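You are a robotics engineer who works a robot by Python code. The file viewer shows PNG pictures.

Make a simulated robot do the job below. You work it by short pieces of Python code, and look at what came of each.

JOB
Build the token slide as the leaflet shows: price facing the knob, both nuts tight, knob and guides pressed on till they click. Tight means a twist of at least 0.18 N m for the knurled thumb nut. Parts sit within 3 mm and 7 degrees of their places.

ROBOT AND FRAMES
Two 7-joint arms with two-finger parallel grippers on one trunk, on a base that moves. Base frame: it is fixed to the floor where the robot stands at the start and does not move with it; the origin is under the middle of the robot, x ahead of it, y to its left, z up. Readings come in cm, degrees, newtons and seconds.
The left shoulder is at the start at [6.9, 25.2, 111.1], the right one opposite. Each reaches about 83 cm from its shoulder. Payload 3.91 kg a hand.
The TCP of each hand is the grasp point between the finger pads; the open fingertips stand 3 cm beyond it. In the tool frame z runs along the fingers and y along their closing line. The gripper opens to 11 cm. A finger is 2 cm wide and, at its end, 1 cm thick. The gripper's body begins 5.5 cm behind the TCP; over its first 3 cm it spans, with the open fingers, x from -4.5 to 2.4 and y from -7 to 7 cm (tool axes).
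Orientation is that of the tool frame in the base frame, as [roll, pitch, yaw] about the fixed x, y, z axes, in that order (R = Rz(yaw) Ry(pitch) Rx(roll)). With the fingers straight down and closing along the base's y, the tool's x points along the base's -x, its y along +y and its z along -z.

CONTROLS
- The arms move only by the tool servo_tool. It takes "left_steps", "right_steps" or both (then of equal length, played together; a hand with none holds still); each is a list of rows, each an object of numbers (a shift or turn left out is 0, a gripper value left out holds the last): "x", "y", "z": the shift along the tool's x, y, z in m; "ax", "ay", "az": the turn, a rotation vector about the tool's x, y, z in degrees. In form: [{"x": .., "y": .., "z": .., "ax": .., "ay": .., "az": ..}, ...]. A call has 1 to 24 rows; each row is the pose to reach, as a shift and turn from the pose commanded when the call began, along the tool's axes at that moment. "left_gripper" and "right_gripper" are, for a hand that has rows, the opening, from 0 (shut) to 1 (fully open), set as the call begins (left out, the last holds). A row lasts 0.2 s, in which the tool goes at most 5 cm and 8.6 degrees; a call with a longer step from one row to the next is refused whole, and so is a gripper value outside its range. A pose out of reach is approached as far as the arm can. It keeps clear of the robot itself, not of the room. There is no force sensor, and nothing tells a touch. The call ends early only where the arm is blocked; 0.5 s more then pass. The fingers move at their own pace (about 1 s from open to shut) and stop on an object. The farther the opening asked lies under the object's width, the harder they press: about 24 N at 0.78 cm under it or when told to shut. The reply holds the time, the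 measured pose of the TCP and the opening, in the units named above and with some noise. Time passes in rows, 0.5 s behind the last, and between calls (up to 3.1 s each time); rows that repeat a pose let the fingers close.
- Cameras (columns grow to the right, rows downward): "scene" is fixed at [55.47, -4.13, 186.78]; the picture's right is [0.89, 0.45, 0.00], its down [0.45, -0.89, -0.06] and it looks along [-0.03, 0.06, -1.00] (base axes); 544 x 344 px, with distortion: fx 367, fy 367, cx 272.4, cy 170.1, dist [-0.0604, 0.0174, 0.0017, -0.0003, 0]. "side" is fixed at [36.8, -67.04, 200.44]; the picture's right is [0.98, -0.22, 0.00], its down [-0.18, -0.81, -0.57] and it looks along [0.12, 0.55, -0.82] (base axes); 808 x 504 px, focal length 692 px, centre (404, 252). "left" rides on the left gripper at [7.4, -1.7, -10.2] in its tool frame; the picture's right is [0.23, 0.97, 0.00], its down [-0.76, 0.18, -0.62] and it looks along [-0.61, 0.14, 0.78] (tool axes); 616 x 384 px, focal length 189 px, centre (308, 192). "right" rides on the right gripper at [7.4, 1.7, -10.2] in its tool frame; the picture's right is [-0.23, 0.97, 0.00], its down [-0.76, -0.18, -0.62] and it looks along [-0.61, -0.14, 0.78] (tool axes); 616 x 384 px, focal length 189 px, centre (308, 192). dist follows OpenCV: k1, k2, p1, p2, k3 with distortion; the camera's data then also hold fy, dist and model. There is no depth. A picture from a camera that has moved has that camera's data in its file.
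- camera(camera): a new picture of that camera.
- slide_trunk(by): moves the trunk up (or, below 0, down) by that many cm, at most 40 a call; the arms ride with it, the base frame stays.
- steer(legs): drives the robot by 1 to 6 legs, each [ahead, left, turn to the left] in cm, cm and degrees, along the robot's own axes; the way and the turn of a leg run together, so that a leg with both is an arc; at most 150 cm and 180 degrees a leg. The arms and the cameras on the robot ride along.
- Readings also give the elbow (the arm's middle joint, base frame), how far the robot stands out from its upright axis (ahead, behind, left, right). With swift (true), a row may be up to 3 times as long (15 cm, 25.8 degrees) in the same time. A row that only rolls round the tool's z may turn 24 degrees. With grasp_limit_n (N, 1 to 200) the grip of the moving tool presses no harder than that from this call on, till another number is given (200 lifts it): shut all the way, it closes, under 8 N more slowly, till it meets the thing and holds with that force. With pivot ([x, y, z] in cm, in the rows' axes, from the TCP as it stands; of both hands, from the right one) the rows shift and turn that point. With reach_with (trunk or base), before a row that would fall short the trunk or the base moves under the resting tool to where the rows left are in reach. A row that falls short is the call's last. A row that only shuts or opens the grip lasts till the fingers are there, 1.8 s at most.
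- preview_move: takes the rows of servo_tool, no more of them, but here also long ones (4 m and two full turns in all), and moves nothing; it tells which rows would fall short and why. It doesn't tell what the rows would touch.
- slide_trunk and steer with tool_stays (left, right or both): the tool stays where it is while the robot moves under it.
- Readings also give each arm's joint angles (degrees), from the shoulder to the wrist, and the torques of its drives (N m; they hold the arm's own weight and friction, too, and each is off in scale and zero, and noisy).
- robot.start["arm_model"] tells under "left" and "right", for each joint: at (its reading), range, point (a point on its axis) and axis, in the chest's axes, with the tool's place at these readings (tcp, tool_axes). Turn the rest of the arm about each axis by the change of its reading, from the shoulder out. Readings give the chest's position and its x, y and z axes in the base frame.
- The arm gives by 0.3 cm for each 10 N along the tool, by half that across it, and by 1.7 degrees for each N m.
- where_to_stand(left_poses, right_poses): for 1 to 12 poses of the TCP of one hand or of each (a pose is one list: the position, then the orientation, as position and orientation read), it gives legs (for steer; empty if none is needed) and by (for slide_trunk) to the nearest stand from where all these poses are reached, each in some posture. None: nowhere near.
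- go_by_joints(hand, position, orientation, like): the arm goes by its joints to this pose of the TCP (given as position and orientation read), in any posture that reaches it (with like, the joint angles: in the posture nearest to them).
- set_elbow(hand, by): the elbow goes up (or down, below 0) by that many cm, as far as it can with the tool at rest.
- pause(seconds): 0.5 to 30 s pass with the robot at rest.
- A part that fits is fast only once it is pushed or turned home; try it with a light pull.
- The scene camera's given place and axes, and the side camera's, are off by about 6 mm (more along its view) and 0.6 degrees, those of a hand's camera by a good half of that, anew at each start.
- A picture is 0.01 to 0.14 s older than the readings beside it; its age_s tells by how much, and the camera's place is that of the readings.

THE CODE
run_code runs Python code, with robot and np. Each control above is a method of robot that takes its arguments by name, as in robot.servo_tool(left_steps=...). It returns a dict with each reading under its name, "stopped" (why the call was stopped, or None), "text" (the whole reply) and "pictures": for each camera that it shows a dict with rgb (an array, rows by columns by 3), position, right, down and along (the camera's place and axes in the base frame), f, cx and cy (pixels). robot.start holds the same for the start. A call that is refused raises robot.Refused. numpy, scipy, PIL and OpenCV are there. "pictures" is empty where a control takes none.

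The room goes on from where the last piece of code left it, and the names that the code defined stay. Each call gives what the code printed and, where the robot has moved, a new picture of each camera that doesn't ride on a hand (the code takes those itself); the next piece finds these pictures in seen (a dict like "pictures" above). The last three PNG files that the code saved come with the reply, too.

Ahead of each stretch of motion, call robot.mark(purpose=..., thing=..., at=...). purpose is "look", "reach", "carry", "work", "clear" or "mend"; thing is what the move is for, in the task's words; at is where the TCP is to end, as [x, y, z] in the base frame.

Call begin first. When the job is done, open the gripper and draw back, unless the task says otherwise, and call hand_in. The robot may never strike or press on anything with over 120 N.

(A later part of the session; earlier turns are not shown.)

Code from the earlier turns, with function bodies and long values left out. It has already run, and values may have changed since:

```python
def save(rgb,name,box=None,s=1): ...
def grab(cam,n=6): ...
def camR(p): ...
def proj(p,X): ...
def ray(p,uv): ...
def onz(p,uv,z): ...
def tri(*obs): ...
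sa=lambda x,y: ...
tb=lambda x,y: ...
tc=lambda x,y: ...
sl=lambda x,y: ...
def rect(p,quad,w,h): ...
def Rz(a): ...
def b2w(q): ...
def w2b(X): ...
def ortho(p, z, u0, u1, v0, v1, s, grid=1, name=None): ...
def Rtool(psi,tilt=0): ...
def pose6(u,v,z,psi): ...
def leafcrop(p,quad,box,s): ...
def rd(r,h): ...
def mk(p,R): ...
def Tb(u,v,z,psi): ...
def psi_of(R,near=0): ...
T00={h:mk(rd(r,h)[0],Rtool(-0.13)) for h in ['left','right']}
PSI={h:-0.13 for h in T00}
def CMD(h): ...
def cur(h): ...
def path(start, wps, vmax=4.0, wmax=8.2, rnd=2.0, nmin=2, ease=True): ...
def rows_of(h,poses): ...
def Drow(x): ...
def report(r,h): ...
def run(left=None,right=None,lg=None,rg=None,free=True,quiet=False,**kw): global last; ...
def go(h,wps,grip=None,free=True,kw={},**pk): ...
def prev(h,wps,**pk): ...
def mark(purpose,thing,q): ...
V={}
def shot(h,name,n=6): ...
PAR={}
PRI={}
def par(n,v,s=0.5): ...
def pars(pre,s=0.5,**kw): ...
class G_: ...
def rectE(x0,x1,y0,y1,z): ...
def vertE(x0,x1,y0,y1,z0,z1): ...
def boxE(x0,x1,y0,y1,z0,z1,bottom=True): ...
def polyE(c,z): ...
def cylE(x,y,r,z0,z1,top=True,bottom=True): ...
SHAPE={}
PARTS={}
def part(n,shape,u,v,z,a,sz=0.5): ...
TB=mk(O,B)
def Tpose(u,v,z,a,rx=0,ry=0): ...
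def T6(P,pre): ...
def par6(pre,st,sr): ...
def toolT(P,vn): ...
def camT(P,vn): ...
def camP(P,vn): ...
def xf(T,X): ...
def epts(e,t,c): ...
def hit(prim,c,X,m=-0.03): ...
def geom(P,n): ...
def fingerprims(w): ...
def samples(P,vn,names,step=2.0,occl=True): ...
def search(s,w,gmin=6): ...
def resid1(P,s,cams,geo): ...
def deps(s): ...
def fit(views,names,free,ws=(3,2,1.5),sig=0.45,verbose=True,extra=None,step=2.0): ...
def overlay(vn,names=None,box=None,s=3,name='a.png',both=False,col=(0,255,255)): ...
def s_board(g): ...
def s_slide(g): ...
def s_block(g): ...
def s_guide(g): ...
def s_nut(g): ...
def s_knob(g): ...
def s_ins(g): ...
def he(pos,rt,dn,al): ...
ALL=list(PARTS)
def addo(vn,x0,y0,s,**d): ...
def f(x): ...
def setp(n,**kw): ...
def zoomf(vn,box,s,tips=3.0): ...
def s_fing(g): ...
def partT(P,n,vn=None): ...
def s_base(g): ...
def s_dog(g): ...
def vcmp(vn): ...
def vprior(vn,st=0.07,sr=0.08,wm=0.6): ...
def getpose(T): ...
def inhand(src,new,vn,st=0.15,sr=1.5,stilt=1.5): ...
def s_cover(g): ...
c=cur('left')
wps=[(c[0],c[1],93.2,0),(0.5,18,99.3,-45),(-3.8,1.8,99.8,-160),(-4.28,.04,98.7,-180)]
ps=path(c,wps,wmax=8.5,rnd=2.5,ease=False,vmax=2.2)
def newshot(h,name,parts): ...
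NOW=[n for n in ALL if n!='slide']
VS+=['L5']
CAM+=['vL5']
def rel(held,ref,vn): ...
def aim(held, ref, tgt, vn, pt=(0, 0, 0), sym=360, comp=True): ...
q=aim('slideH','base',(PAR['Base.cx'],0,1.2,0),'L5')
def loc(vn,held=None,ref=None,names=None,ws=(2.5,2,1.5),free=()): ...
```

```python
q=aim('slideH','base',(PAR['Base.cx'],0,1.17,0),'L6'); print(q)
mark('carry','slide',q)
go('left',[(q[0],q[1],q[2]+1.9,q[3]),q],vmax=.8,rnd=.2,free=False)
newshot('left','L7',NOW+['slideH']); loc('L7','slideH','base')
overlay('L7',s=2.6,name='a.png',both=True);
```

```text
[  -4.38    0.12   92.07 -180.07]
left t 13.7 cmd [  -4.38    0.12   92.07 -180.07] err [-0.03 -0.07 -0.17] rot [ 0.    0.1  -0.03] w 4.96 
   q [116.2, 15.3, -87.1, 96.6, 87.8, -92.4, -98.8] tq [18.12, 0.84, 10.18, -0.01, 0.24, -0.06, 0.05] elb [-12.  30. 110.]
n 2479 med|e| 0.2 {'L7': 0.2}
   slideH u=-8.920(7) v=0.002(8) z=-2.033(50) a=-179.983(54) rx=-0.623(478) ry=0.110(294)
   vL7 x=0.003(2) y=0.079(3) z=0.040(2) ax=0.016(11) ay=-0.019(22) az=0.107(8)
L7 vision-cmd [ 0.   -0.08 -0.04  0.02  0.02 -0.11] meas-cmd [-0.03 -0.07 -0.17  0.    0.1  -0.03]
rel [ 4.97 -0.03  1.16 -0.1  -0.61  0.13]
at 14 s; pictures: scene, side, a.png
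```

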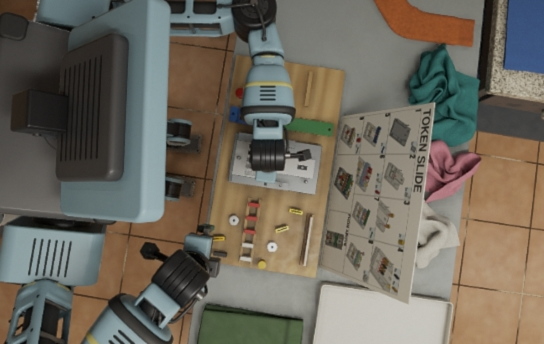

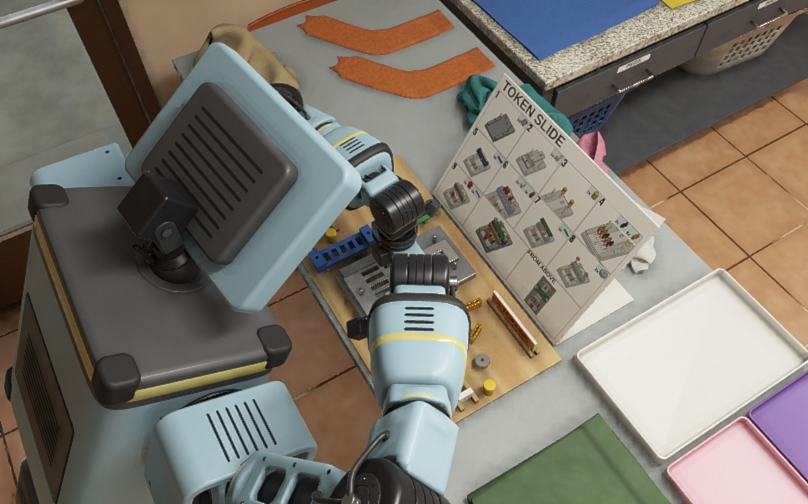

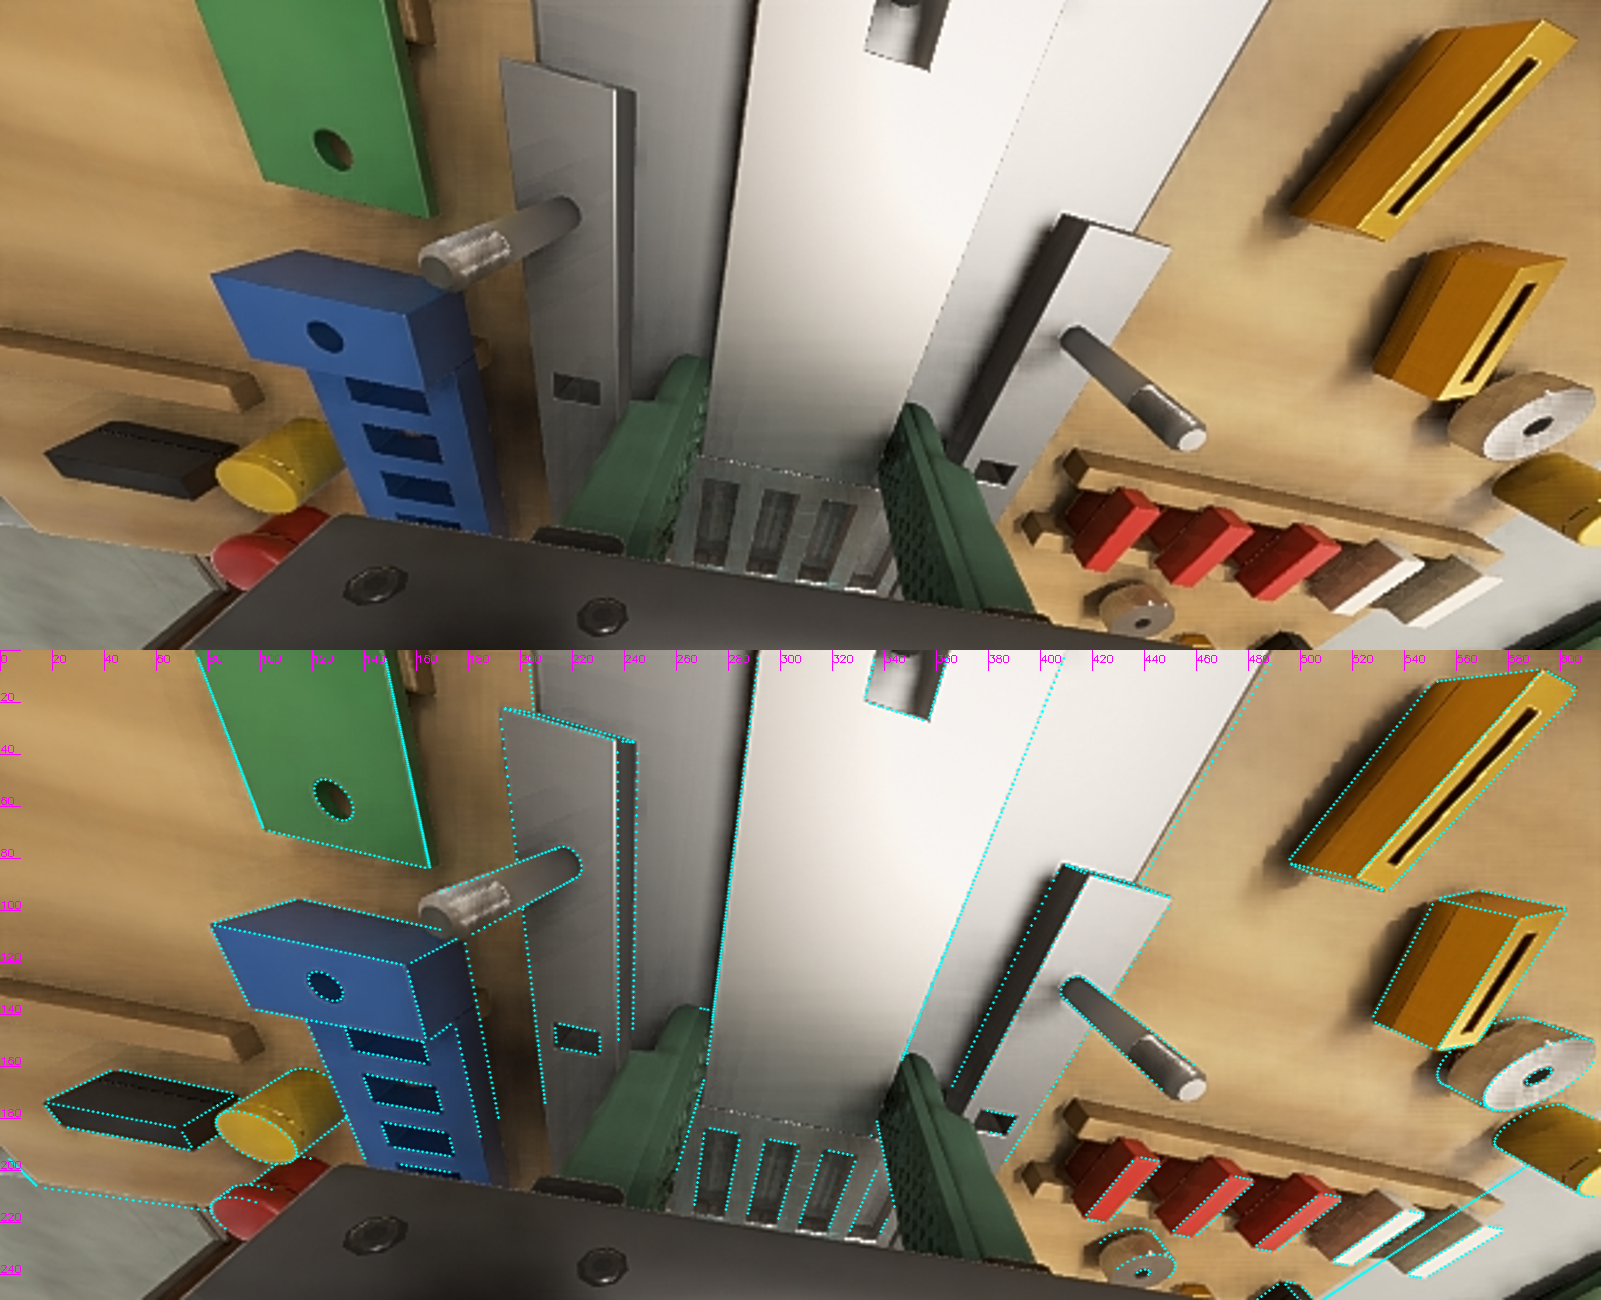

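```python
def bpos(n,pt=(0,0,0),vn=None): return w2b(xf(partT(PAR,n,vn),pt))
def bang(n,vn=None): return getpose(np.linalg.inv(TB)@partT(PAR,n,vn))[3]
def placed(held,new,ref,vn,z=None,st=.15,sr=1.0):
    u,v,z0,a,rx,ry=rel(held,ref,vn); PARTS[new]=dict(shape=PARTS[held]['shape'],on=ref)
    pars(new,st,u=u,v=v); par(new+'.z',z0 if z is None else z,.2); par(new+'.a',a,sr); pars(new,1e-3,rx=0,ry=0); NOW.append(new)
placed('slideH','slideP','base','L7')
c=cur('left'); g=bpos('g1'); print(g)
mark('reach','guide',(g[0],g[1],95))
ps=[c]+path(c,[(c[0],c[1],96.5,c[3]),(c[0]-1.5,c[1]+3,99.5,-160),(g[0],g[1]-1,98.5,-100),(g[0],g[1],95,-90)],vmax=3,rnd=2.5); print(len(ps))
r=run(left=ps,lg=6.2)
newshot('left','L8',NOW); loc('L8',free=['slideP'])
overlay('L8',s=2.6,name='a.png',both=True);
```

```text
[-10.5   15.85  86.97]
15
left t 17.4 cmd [-10.5   15.85  95.   -90.  ] err [-0.1   0.03 -0.21] rot [-0.1 -0.1  0.1] w 6.16 
   q [120.6, 45.0, -86.0, 124.4, 93.7, -93.5, -10.2] tq [13.59, 1.12, 7.84, -1.05, 0.14, -0.03, 0.03] elb [-19.  46. 112.]
n 770 med|e| 0.2 {'L8': 0.2}
   slideP u=4.973(150) v=-0.028(150) z=1.159(200) a=-0.105(1000)
   vL8 x=-0.053(11) y=-0.117(7) z=0.100(14) ax=-0.127(47) ay=-0.063(67) az=-0.119(34)
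L8 vision-cmd [-0.12 -0.05 -0.1  -0.06 -0.13  0.12] meas-cmd [-0.1   0.03 -0.21 -0.1  -0.1   0.1 ]
at 17 s; pictures: scene, side, a.png
```

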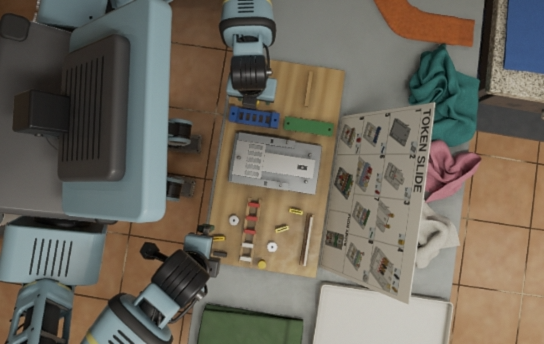

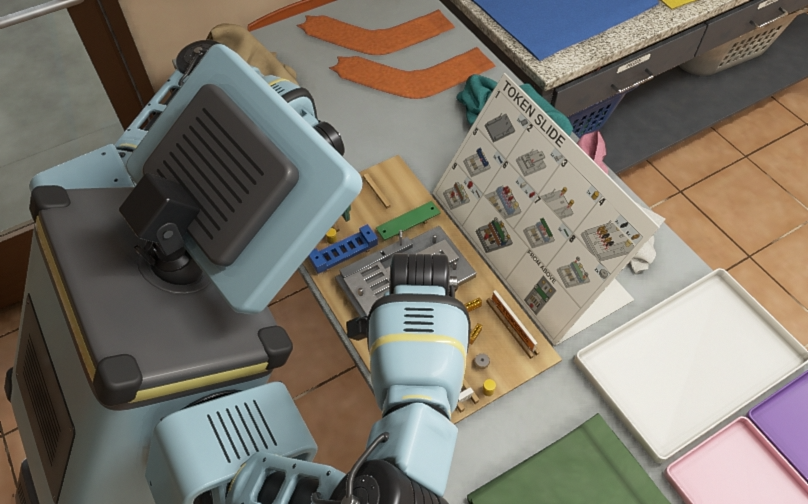

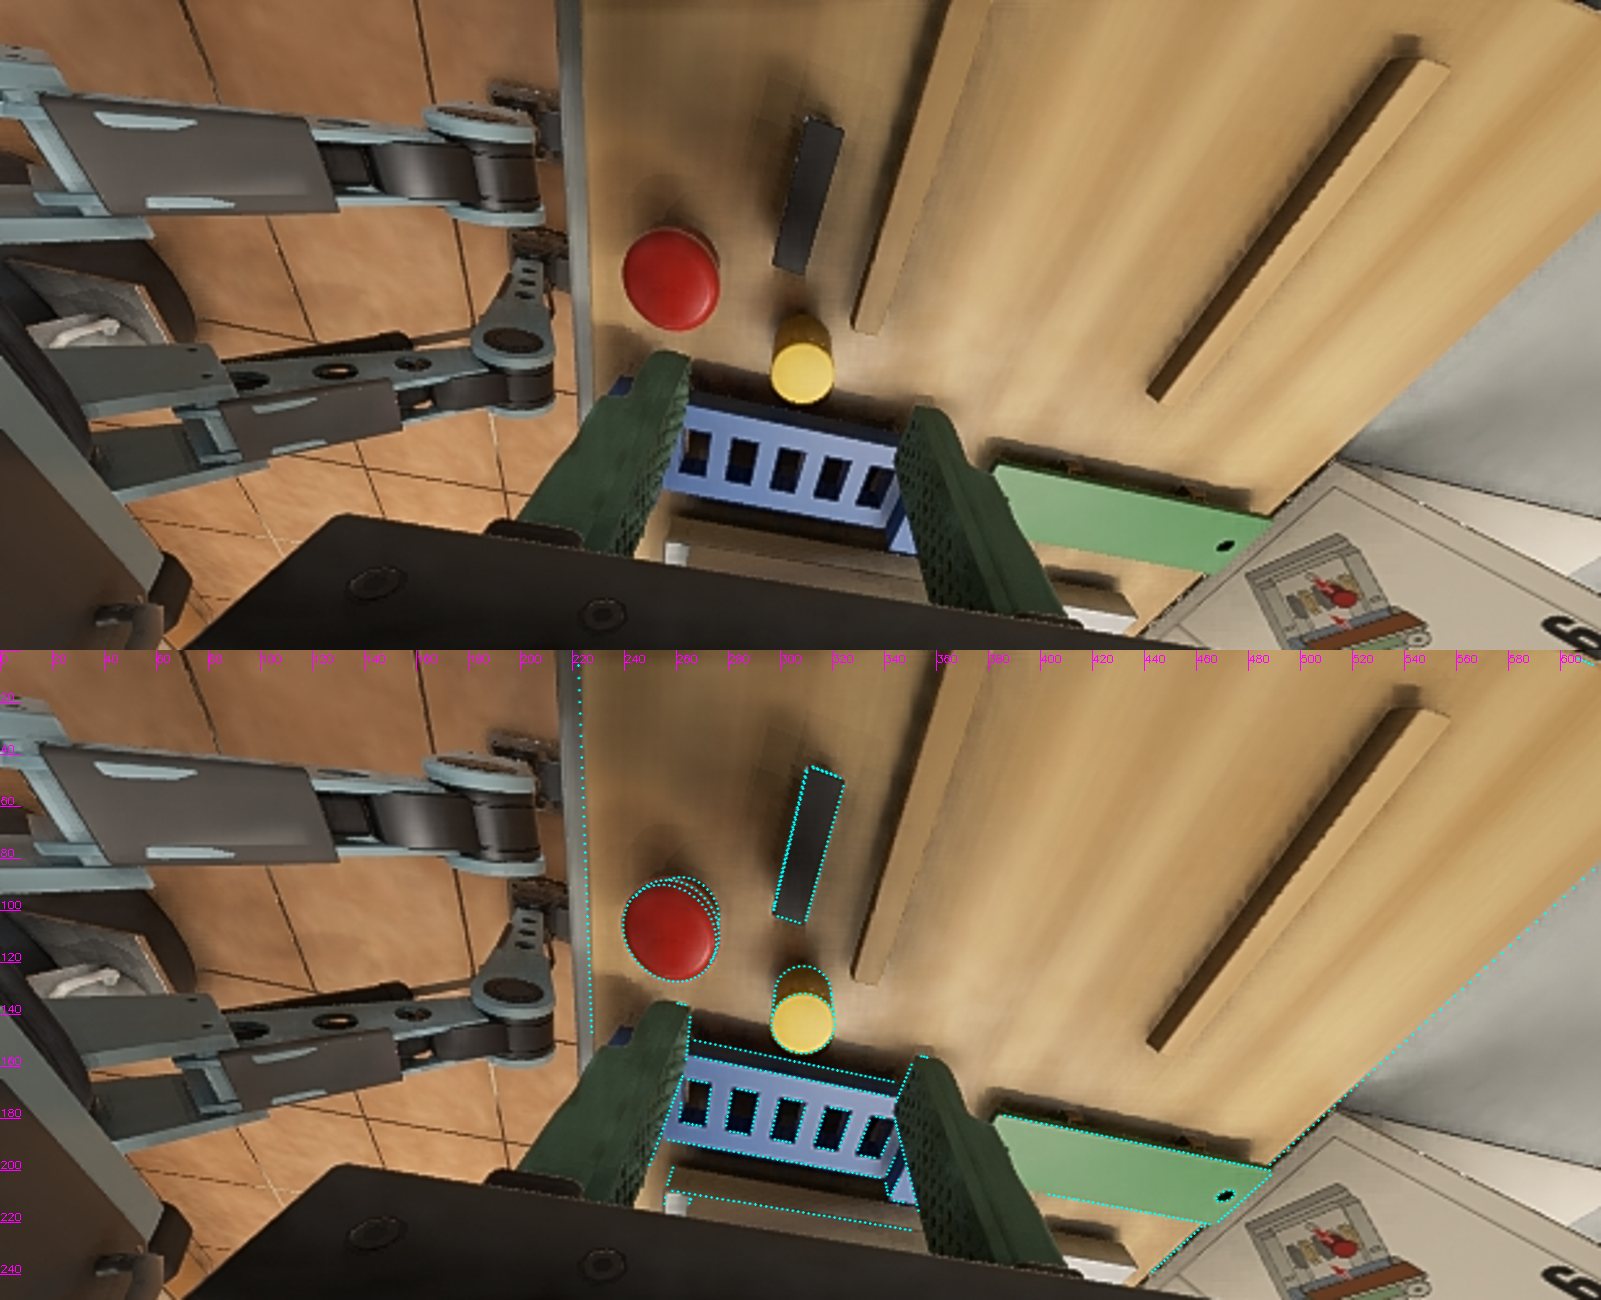

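```python
VS+=['L6','L7','L8']; CAM+=['vL6','vL7','vL8']
SS=fit(VS,ALL+['fA','fB','slideH'],CAM+ALL+list(SHAPE)+['slideH'],ws=(2,1.5),verbose=False)
print({k:round(PAR[k],3) for k in PAR if k.split('.')[0] in('base','Base','board','Guide','heleft','fing')})
g=bpos('g1'); print(g); vcmp('L8')
q=(g[0]+.06,g[1]+.04,g[2]+1.35+2.98+.08,-90)
mark('reach','guide',q)
go('left',[(q[0],q[1],93.5,-90),q],grip=3.3,vmax=1.6,rnd=.5)
r=run(left=[cur('left')],lg=0)
NOW.remove('g1'); newshot('left','L9',NOW+['g1H']); inhand('g1','g1H','L9',stilt=1e-3); PRI['g1H.a']=(PAR['g1H.a'],1e-3); loc('L9','g1H','board')
overlay('L9',box=(200,60,420,230),s=4,name='a.png',both='h');
```

```text
{'Base.x0': -14.044, 'Base.x1': 9.557, 'Base.w': 6.652, 'Base.t': 1.8, 'Base.wi': 4.706, 'Base.r0': -12.946, 'Base.r1': 2.185, 'Base.rh': 1.386, 'Base.sy': 5.702, 'Base.sr': 0.291, 'Base.sh': 5.6, 'Base.gx': 6.507, 'Base.gy': 3.588, 'Base.gr': 0.386, 'Base.gh': 1.7, 'Base.px': -3.974, 'Base.pl': 0.34, 'Base.py': 5.689, 'Base.pw': 0.548, 'Base.cx': 4.997, 'Base.cr': 0.483, 'Base.ch': 1.4, 'Guide.r': 1.03, 'Guide.h': 2.56, 'board.u': -2.683, 'board.v': 0.068, 'board.z': 86.923, 'board.a': 0.026, 'board.rx': 0.0, 'board.ry': 0.0, 'base.u': -0.43, 'base.v': 0.044, 'base.z': 88.784, 'base.a': -0.047, 'base.rx': 0.0, 'base.ry': 0.0, 'heleft.x': 0.098, 'heleft.y': 0.169, 'heleft.z': 1.12, 'heleft.ax': -0.172, 'heleft.ay': -0.105, 'heleft.az': -0.004, 'fing.hx': 0.961, 'fing.d': 0.068, 'fing.tip': 2.98, 'fing.tp': -0.004}
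[-10.49  15.86  86.92]
L8 vision-cmd [-0.12 -0.04 -0.12 -0.08 -0.12  0.14] meas-cmd [-0.1   0.03 -0.21 -0.1  -0.1   0.1 ]
left t 18.5 cmd [-10.43  15.9   91.33 -90.  ] err [-0.08 -0.14 -0.12] rot [ 0.  -0.1  0.1] w 3.29 
   q [117.9, 45.2, -89.6, 124.5, 88.9, -90.1, -10.4] tq [13.55, 1.32, 7.92, -0.46, 0.09, -0.08, 0.12] elb [-19.  46. 110.]
left t 19.0 cmd [-10.43  15.9   91.33 -90.  ] err [-0.08 -0.13 -0.13] rot [ 0.  -0.1  0.1] w 1.99 
   q [117.9, 45.2, -89.6, 124.5, 88.9, -90.0, -10.4] tq [13.68, 0.81, 8.19, -0.67, 0.22, -0.12, 0.09] elb [-19.  46. 110.]
n 630 med|e| 0.24 {'L9': 0.24}
   vL9 x=-0.075(7) y=-0.119(5) z=-0.016(10) ax=-0.130(36) ay=0.032(71) az=-0.152(33)
   g1H u=-0.085(62) v=-0.003(29) z=-4.351(100)
L9 vision-cmd [-0.12 -0.08  0.02  0.03 -0.13  0.15] meas-cmd [-0.08 -0.13 -0.13  0.   -0.1   0.1 ]
rel [-7.86 15.85  0.08  0.07  0.03 -0.05]
at 19 s; pictures: scene, side, a.png
```

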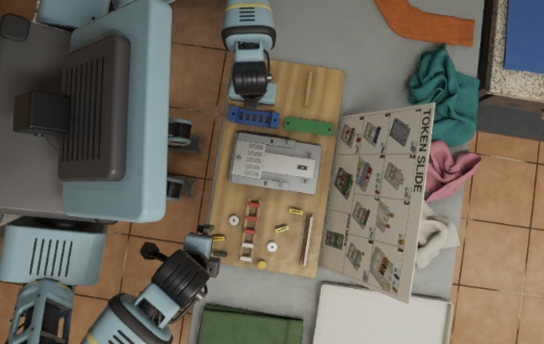

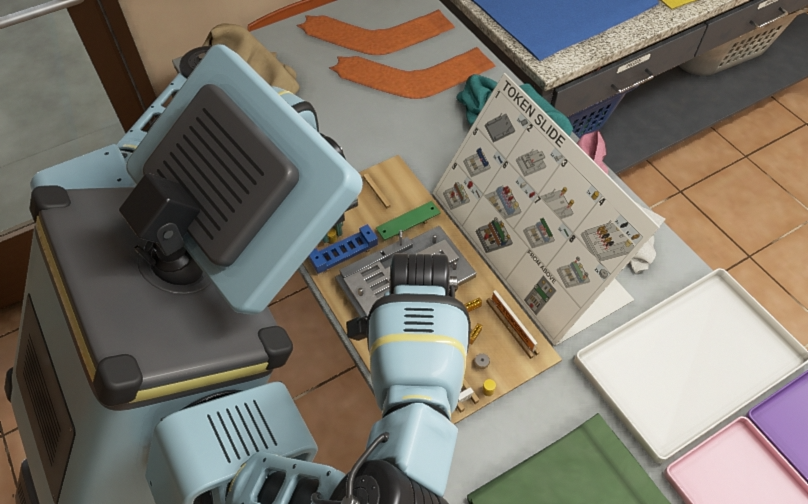

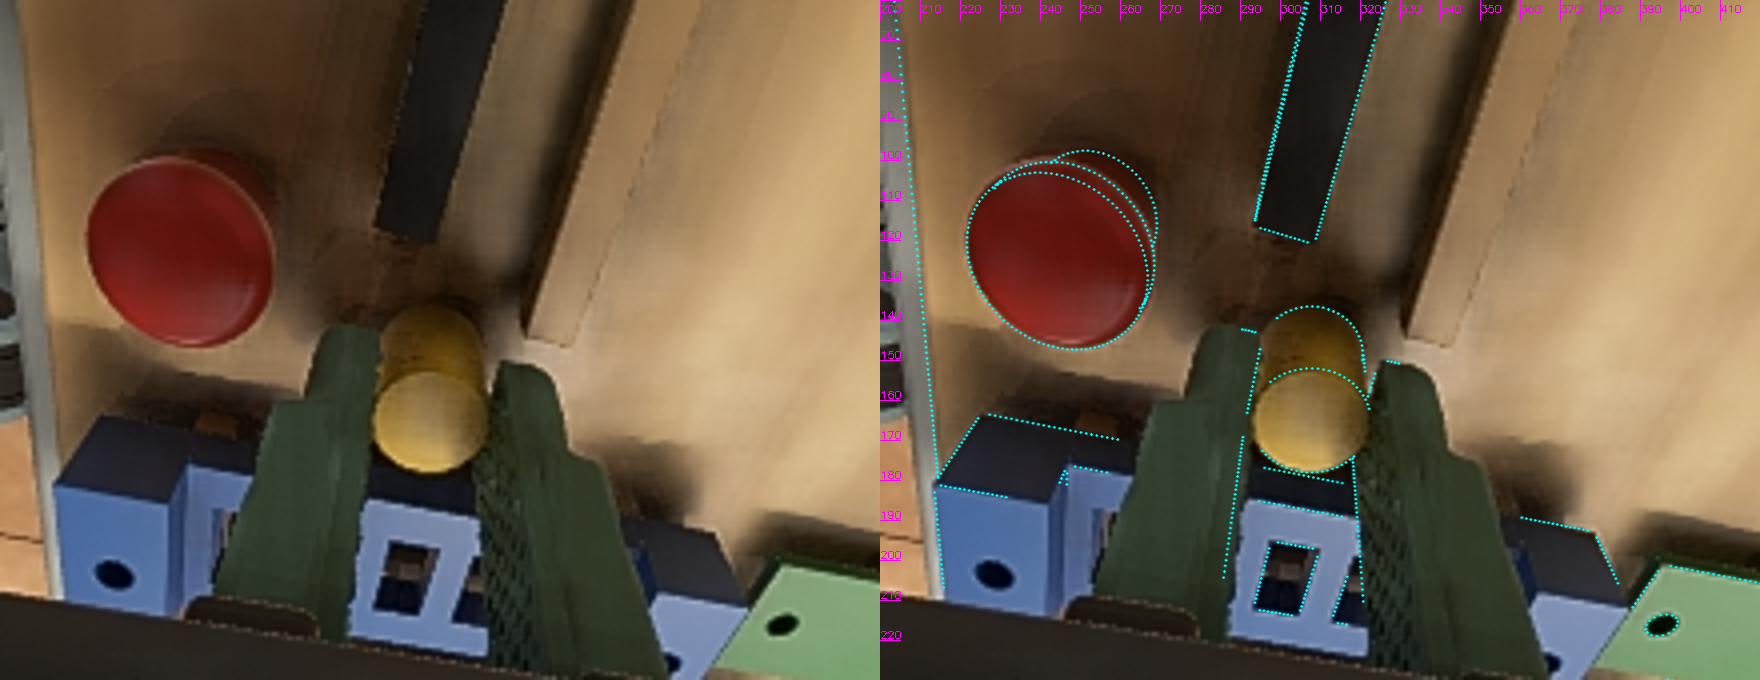

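```python
CONS=[]   # (held, ref, view, z): the part still stood on its support in that view
def extra(P):
    return np.array([((np.linalg.inv(partT(P,rf,vn))@partT(P,hd,vn))[2,3]-z)/0.02 for hd,rf,vn,z in CONS])
CONS.append(('g1H','board','L9',0))
VS+=['L9']; CAM+=['vL9']
SS=fit(VS,ALL+['fA','fB','slideH','g1H'],CAM+ALL+list(SHAPE)+['slideH','g1H'],ws=(2,1.5),verbose=False,extra=extra)
def show(*pre): 
    for p in pre: print(p,{k.split('.')[1]:round(PAR[k],3) for k in PAR if k.split('.')[0]==p and PRI[k][1]>2e-3})
show('base','Base','board','Guide','heleft','fing','g1H'); vcmp('L9')
q=aim('g1H','base',(PAR['Base.gx'],PAR['Base.gy'],2.4,None),'L9',comp=False); print(q)
q[:3]+=[.08,.05,.05]
mark('carry','guide',q); c=cur('left')
go('left',[(c[0],c[1],95.5,-90),(-3,12.5,97.5,-90),(4.5,9,97.5,-90),(q[0],q[1]+.3,97,-90),q],vmax=3.5,rnd=2.5)
newshot('left','L10',NOW+['g1H']); loc('L10',None); print(rel('g1H','base','L10'))
overlay('L10',s=2.6,name='a.png',both=True);
```

```text
base {'u': -0.424, 'v': 0.044, 'z': 88.781, 'a': -0.039}
Base {'x0': -14.045, 'x1': 9.556, 'w': 6.653, 't': 1.8, 'wi': 4.707, 'r0': -12.948, 'r1': 2.186, 'rh': 1.388, 'sy': 5.703, 'sr': 0.291, 'gx': 6.508, 'gy': 3.589, 'gr': 0.386, 'px': -3.974, 'pl': 0.34, 'py': 5.69, 'pw': 0.548, 'cx': 4.998, 'cr': 0.483}
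board {'u': -2.679, 'v': 0.076, 'z': 86.919, 'a': 0.012}
Guide {'r': 1.03, 'h': 2.563}
heleft {'x': 0.091, 'y': 0.176, 'z': 1.107, 'ax': -0.158, 'ay': -0.078, 'az': -0.005}
fing {'hx': 0.962, 'd': 0.071, 'tip': 2.976, 'tp': -0.002}
g1H {'u': -0.039, 'v': 0.016, 'z': -4.414}
L9 vision-cmd [-0.11 -0.09  0.    0.04 -0.12  0.14] meas-cmd [-0.08 -0.13 -0.13  0.   -0.1   0.1 ]
[  6.06   3.59  95.59 -89.86]
left t 21.3 cmd [  6.14   3.64  95.64 -89.86] err [-0.05 -0.02 -0.06] rot [ 0.   -0.1  -0.04] w 1.98 
   q [121.5, 13.3, -87.2, 73.5, 91.3, -93.8, -29.5] tq [19.31, 0.47, 8.25, -1.02, 0.16, -0.09, 0.06] elb [-12.  29. 112.]
n 1729 med|e| 0.25 {'L10': 0.25}
   vL10 x=-0.028(7) y=-0.118(6) z=0.060(10) ax=-0.078(34) ay=-0.012(39) az=0.110(19)
L10 vision-cmd [-0.12 -0.03 -0.06 -0.01 -0.08 -0.11] meas-cmd [-0.05 -0.02 -0.06  0.   -0.1  -0.04]
[ 6.47  3.61  2.39  0.02 -0.01  0.  ]
at 21 s; pictures: scene, side, a.png
```

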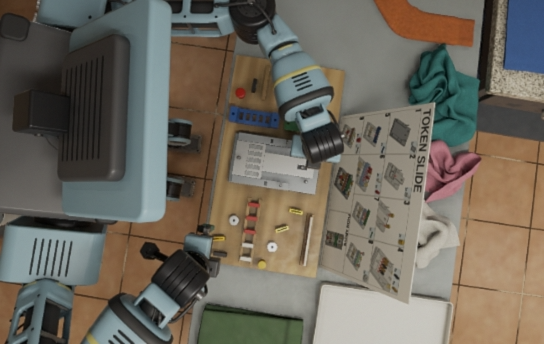

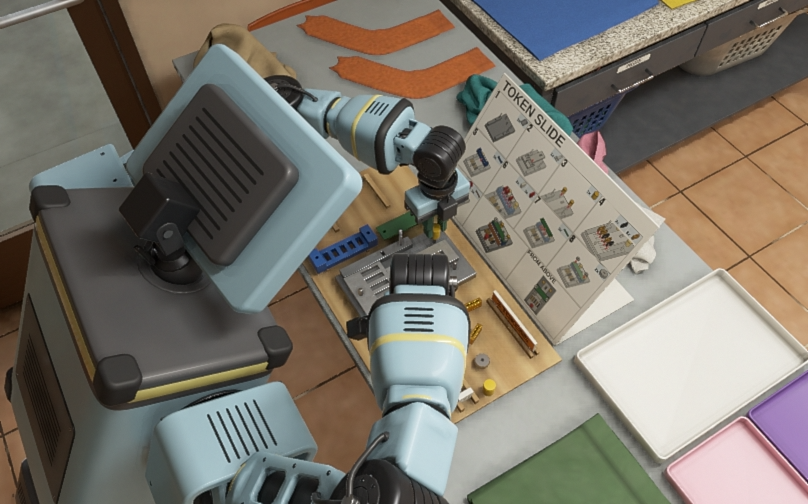

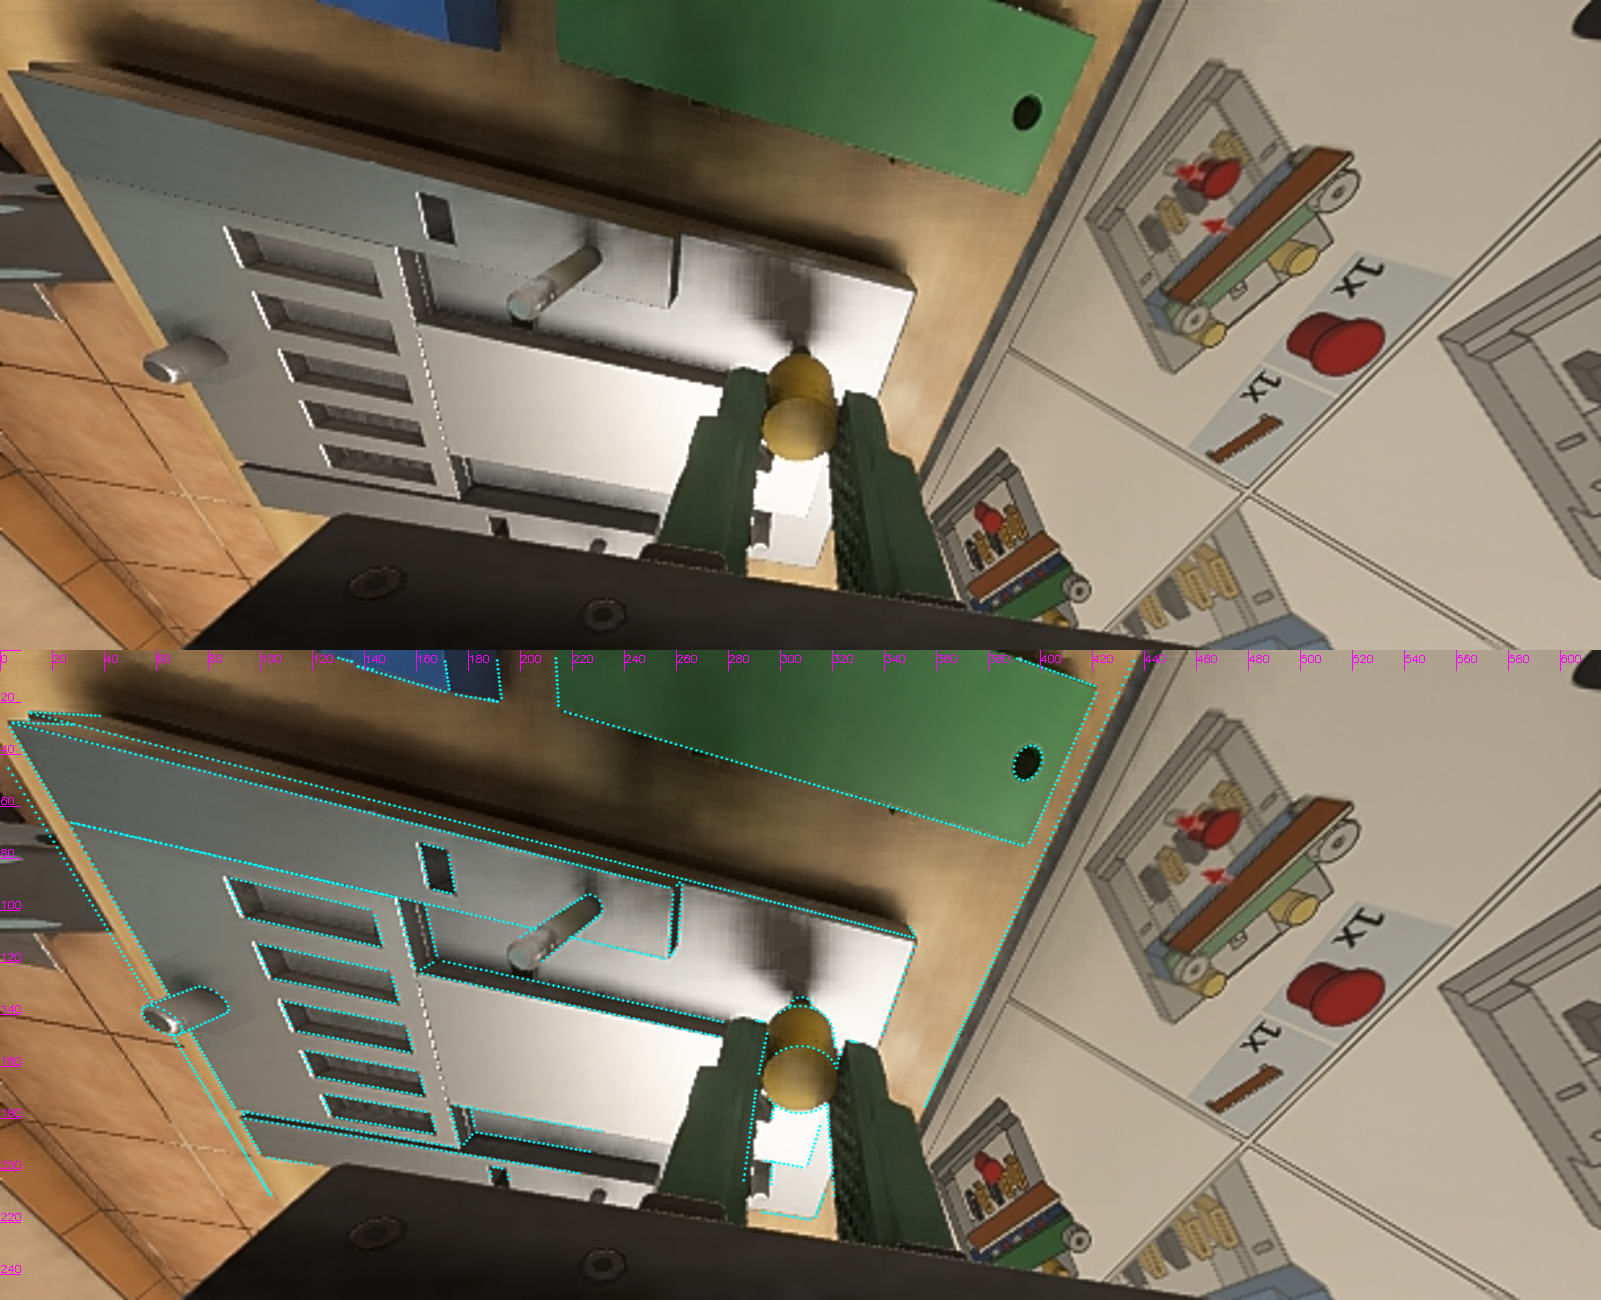

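```python
VS+=['L10']; CAM+=['vL10']
SS=fit(VS,ALL+['fA','fB','slideH','g1H','slideP'],CAM+ALL+list(SHAPE)+['slideH','g1H','slideP'],ws=(2,1.5),verbose=False,extra=extra)
show('base','Base','Slide','slideP','g1H'); vcmp('L10'); print(rel('g1H','base','L10'))
q=aim('g1H','base',(PAR['Base.gx'],PAR['Base.gy'],0,None),'L10'); print(q)
mark('work','guide',q)
go('left',[(q[0],q[1],q[2]+2.0,q[3]),(q[0],q[1],q[2]-.1,q[3])],vmax=.6,rnd=.2,free=False)
newshot('left','L11',NOW+['g1H']); loc('L11',None); print(rel('g1H','base','L11'))
overlay('L11',box=(200,60,420,230),s=4,name='a.png',both='h');
```

```text
base {'u': -0.414, 'v': 0.046, 'z': 88.792, 'a': -0.024}
Base {'x0': -14.049, 'x1': 9.548, 'w': 6.657, 't': 1.8, 'wi': 4.707, 'r0': -12.954, 'r1': 2.184, 'rh': 1.387, 'sy': 5.699, 'sr': 0.29, 'gx': 6.499, 'gy': 3.602, 'gr': 0.385, 'px': -3.974, 'pl': 0.341, 'py': 5.687, 'pw': 0.55, 'cx': 4.998, 'cr': 0.483}
Slide {'x1': 3.182, 'wt': 2.485, 'xs': -10.378, 'wh': 4.612, 'x0': -18.16, 't': 1.146, 'sl': 1.307, 'sw': 0.595, 'px': -12.962, 'pl': 1.824, 'pp': 1.791, 'pw': 0.531, 'kx': -16.982, 'kr': 0.473, 'kh': 1.497}
slideP {'u': 4.982, 'v': -0.048, 'z': 1.161, 'a': -0.06}
g1H {'u': -0.07, 'v': -0.01, 'z': -4.412}
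L10 vision-cmd [-0.1  -0.03 -0.06 -0.03 -0.07 -0.06] meas-cmd [-0.05 -0.02 -0.06  0.   -0.1  -0.04]
[ 6.45  3.64  2.38  0.05 -0.03  0.01]
[  6.19   3.6   93.26 -89.86]
left t 22.8 cmd [  6.19   3.6   93.16 -89.86] err [-0.03 -0.    0.13] rot [ 0.   -0.2  -0.04] w 1.98 
   q [120.1, 13.4, -89.1, 73.6, 90.5, -91.3, -29.5] tq [15.94, -0.86, 6.58, -0.65, 0.33, 0.37, 0.02] elb [-12.  29. 112.]
n 1699 med|e| 0.19 {'L11': 0.19}
   vL11 x=-0.017(5) y=-0.117(5) z=-0.146(8) ax=-0.158(34) ay=0.009(39) az=0.027(19)
L11 vision-cmd [-0.12 -0.02  0.15  0.01 -0.16 -0.03] meas-cmd [-0.03 -0.    0.13  0.   -0.2  -0.04]
[ 6.49  3.61  0.1   0.09  0.01 -0.08]
at 23 s; pictures: scene, side, a.png
```

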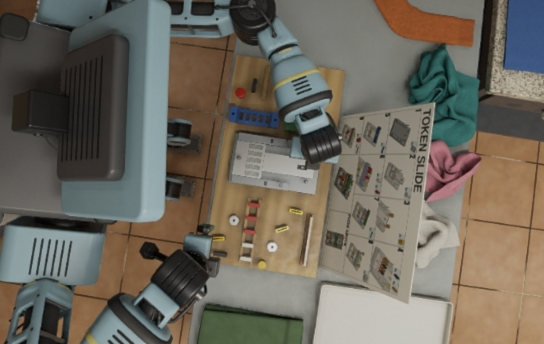

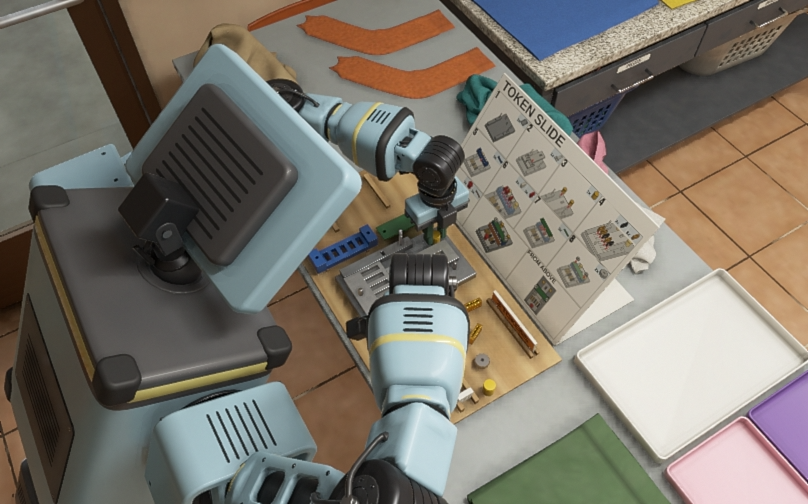

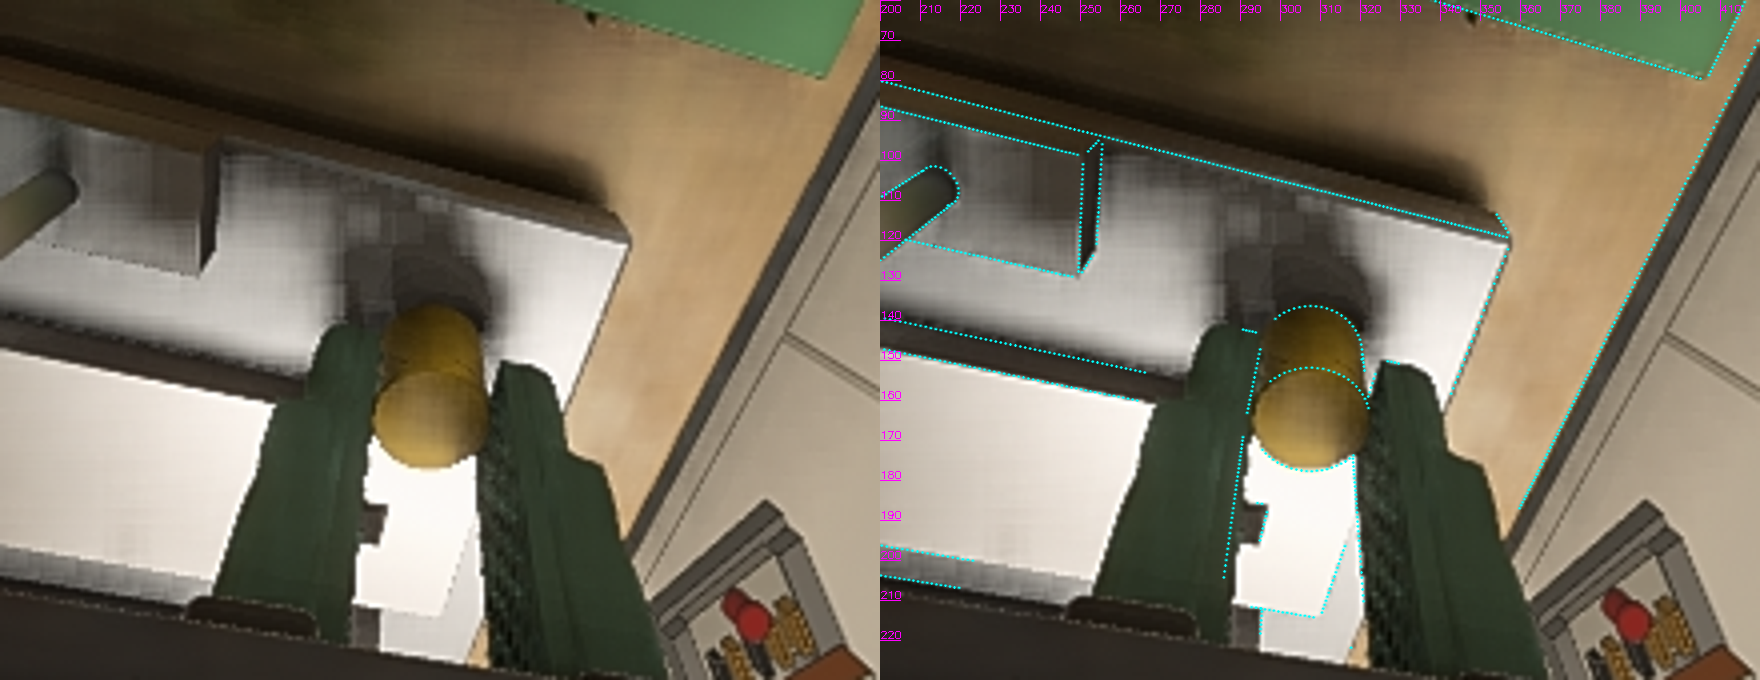

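```python
c=cur('left')
go('left',[(c[0],c[1],c[2]-.5,c[3])],vmax=.25,free=False)
newshot('left','L12',NOW+['g1H']); loc('L12',None); print(rel('g1H','base','L12'))
a=overlay('L11',box=(270,120,345,200),s=10,name=None);b=overlay('L12',box=(270,120,345,200),s=10,name=None); save(np.hstack([a,b]),'a.png')
```

```text
left t 23.8 cmd [  6.19   3.6   92.66 -89.86] err [-0.13 -0.02  0.73] rot [ 0.1  -0.3   0.06] w 2.02 
   q [120.0, 13.3, -89.1, 73.5, 90.3, -91.2, -29.5] tq [12.23, -0.81, 4.52, -0.11, 0.31, 0.9, 0.08] elb [-12.  29. 112.]
n 1693 med|e| 0.2 {'L12': 0.2}
   vL12 x=-0.038(5) y=-0.120(5) z=-0.584(8) ax=-0.262(33) ay=0.039(38) az=-0.007(19)
L12 vision-cmd [-0.12 -0.04  0.58  0.04 -0.26  0.01] meas-cmd [-0.13 -0.02  0.73  0.1  -0.3   0.06]
[ 6.49  3.6   0.04  0.12  0.04 -0.18]
at 24 s; pictures: scene, side, a.png
```

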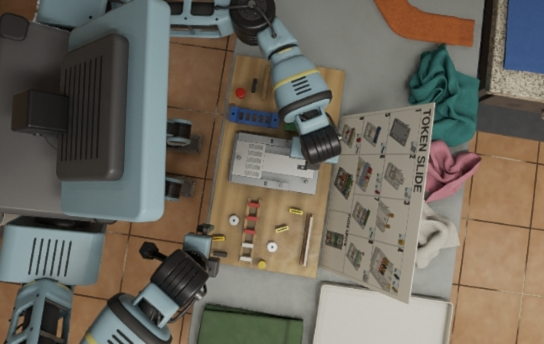

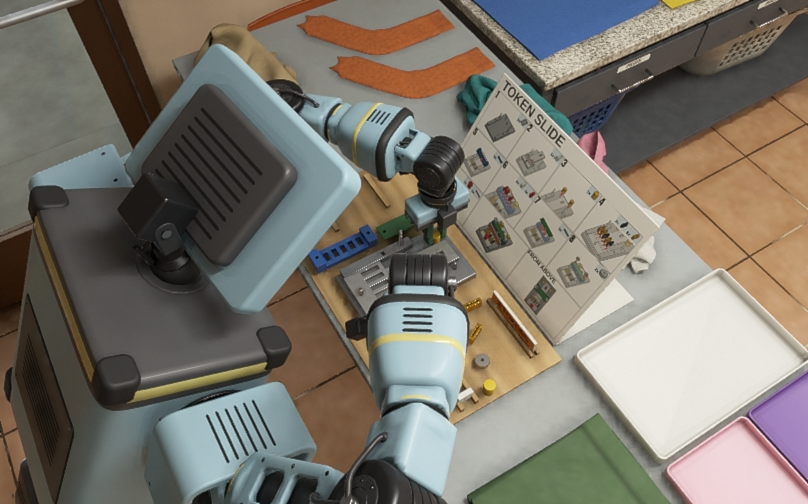

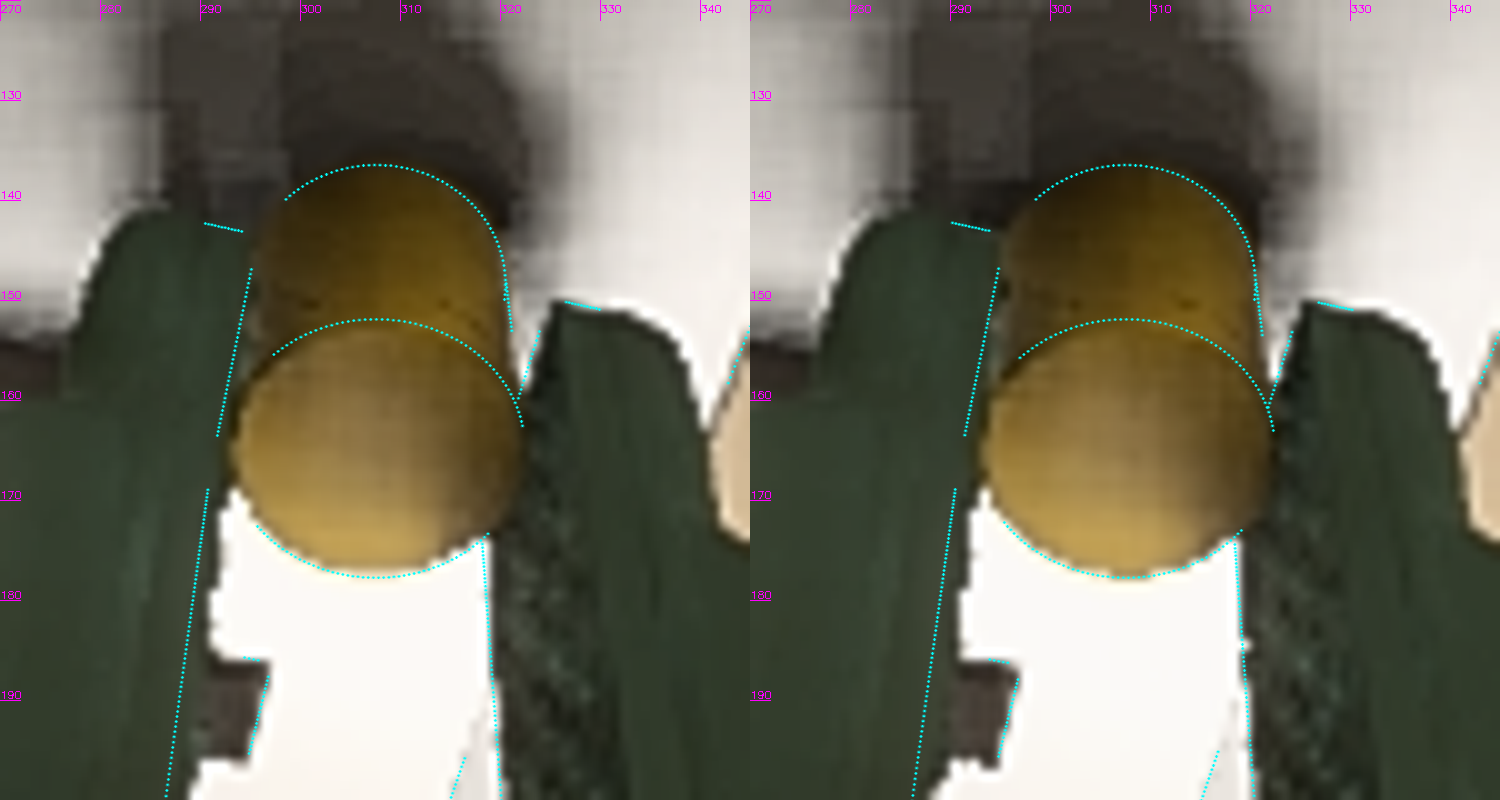

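```python
c=cur('left')
go('left',[(c[0],c[1],93.26+.32,c[3])],vmax=.5,free=False)
newshot('left','L13',NOW+['g1H']); loc('L13',None); print(rel('g1H','base','L13'))
a=overlay('L12',box=(270,120,345,200),s=10,name=None);b=overlay('L13',box=(270,120,345,200),s=10,name=None); save(np.hstack([a,b]),'a.png')
```

```text
left t 24.8 cmd [  6.19   3.6   93.58 -89.86] err [-0.12 -0.03 -0.2 ] rot [-0.   -0.   -0.04] w 2.03 
   q [120.0, 13.3, -88.9, 73.7, 90.3, -91.4, -29.4] tq [21.17, 0.12, 10.26, -0.12, 0.3, 0.34, 0.05] elb [-12.  29. 112.]
n 1709 med|e| 0.19 {'L13': 0.19}
   vL13 x=-0.042(5) y=-0.112(5) z=0.342(8) ax=-0.104(33) ay=0.034(38) az=0.020(18)
L13 vision-cmd [-0.11 -0.04 -0.34  0.03 -0.1  -0.02] meas-cmd [-0.12 -0.03 -0.2  -0.   -0.   -0.04]
[ 6.49  3.59  0.03  0.09  0.03 -0.02]
at 25 s; pictures: scene, side, a.png
```

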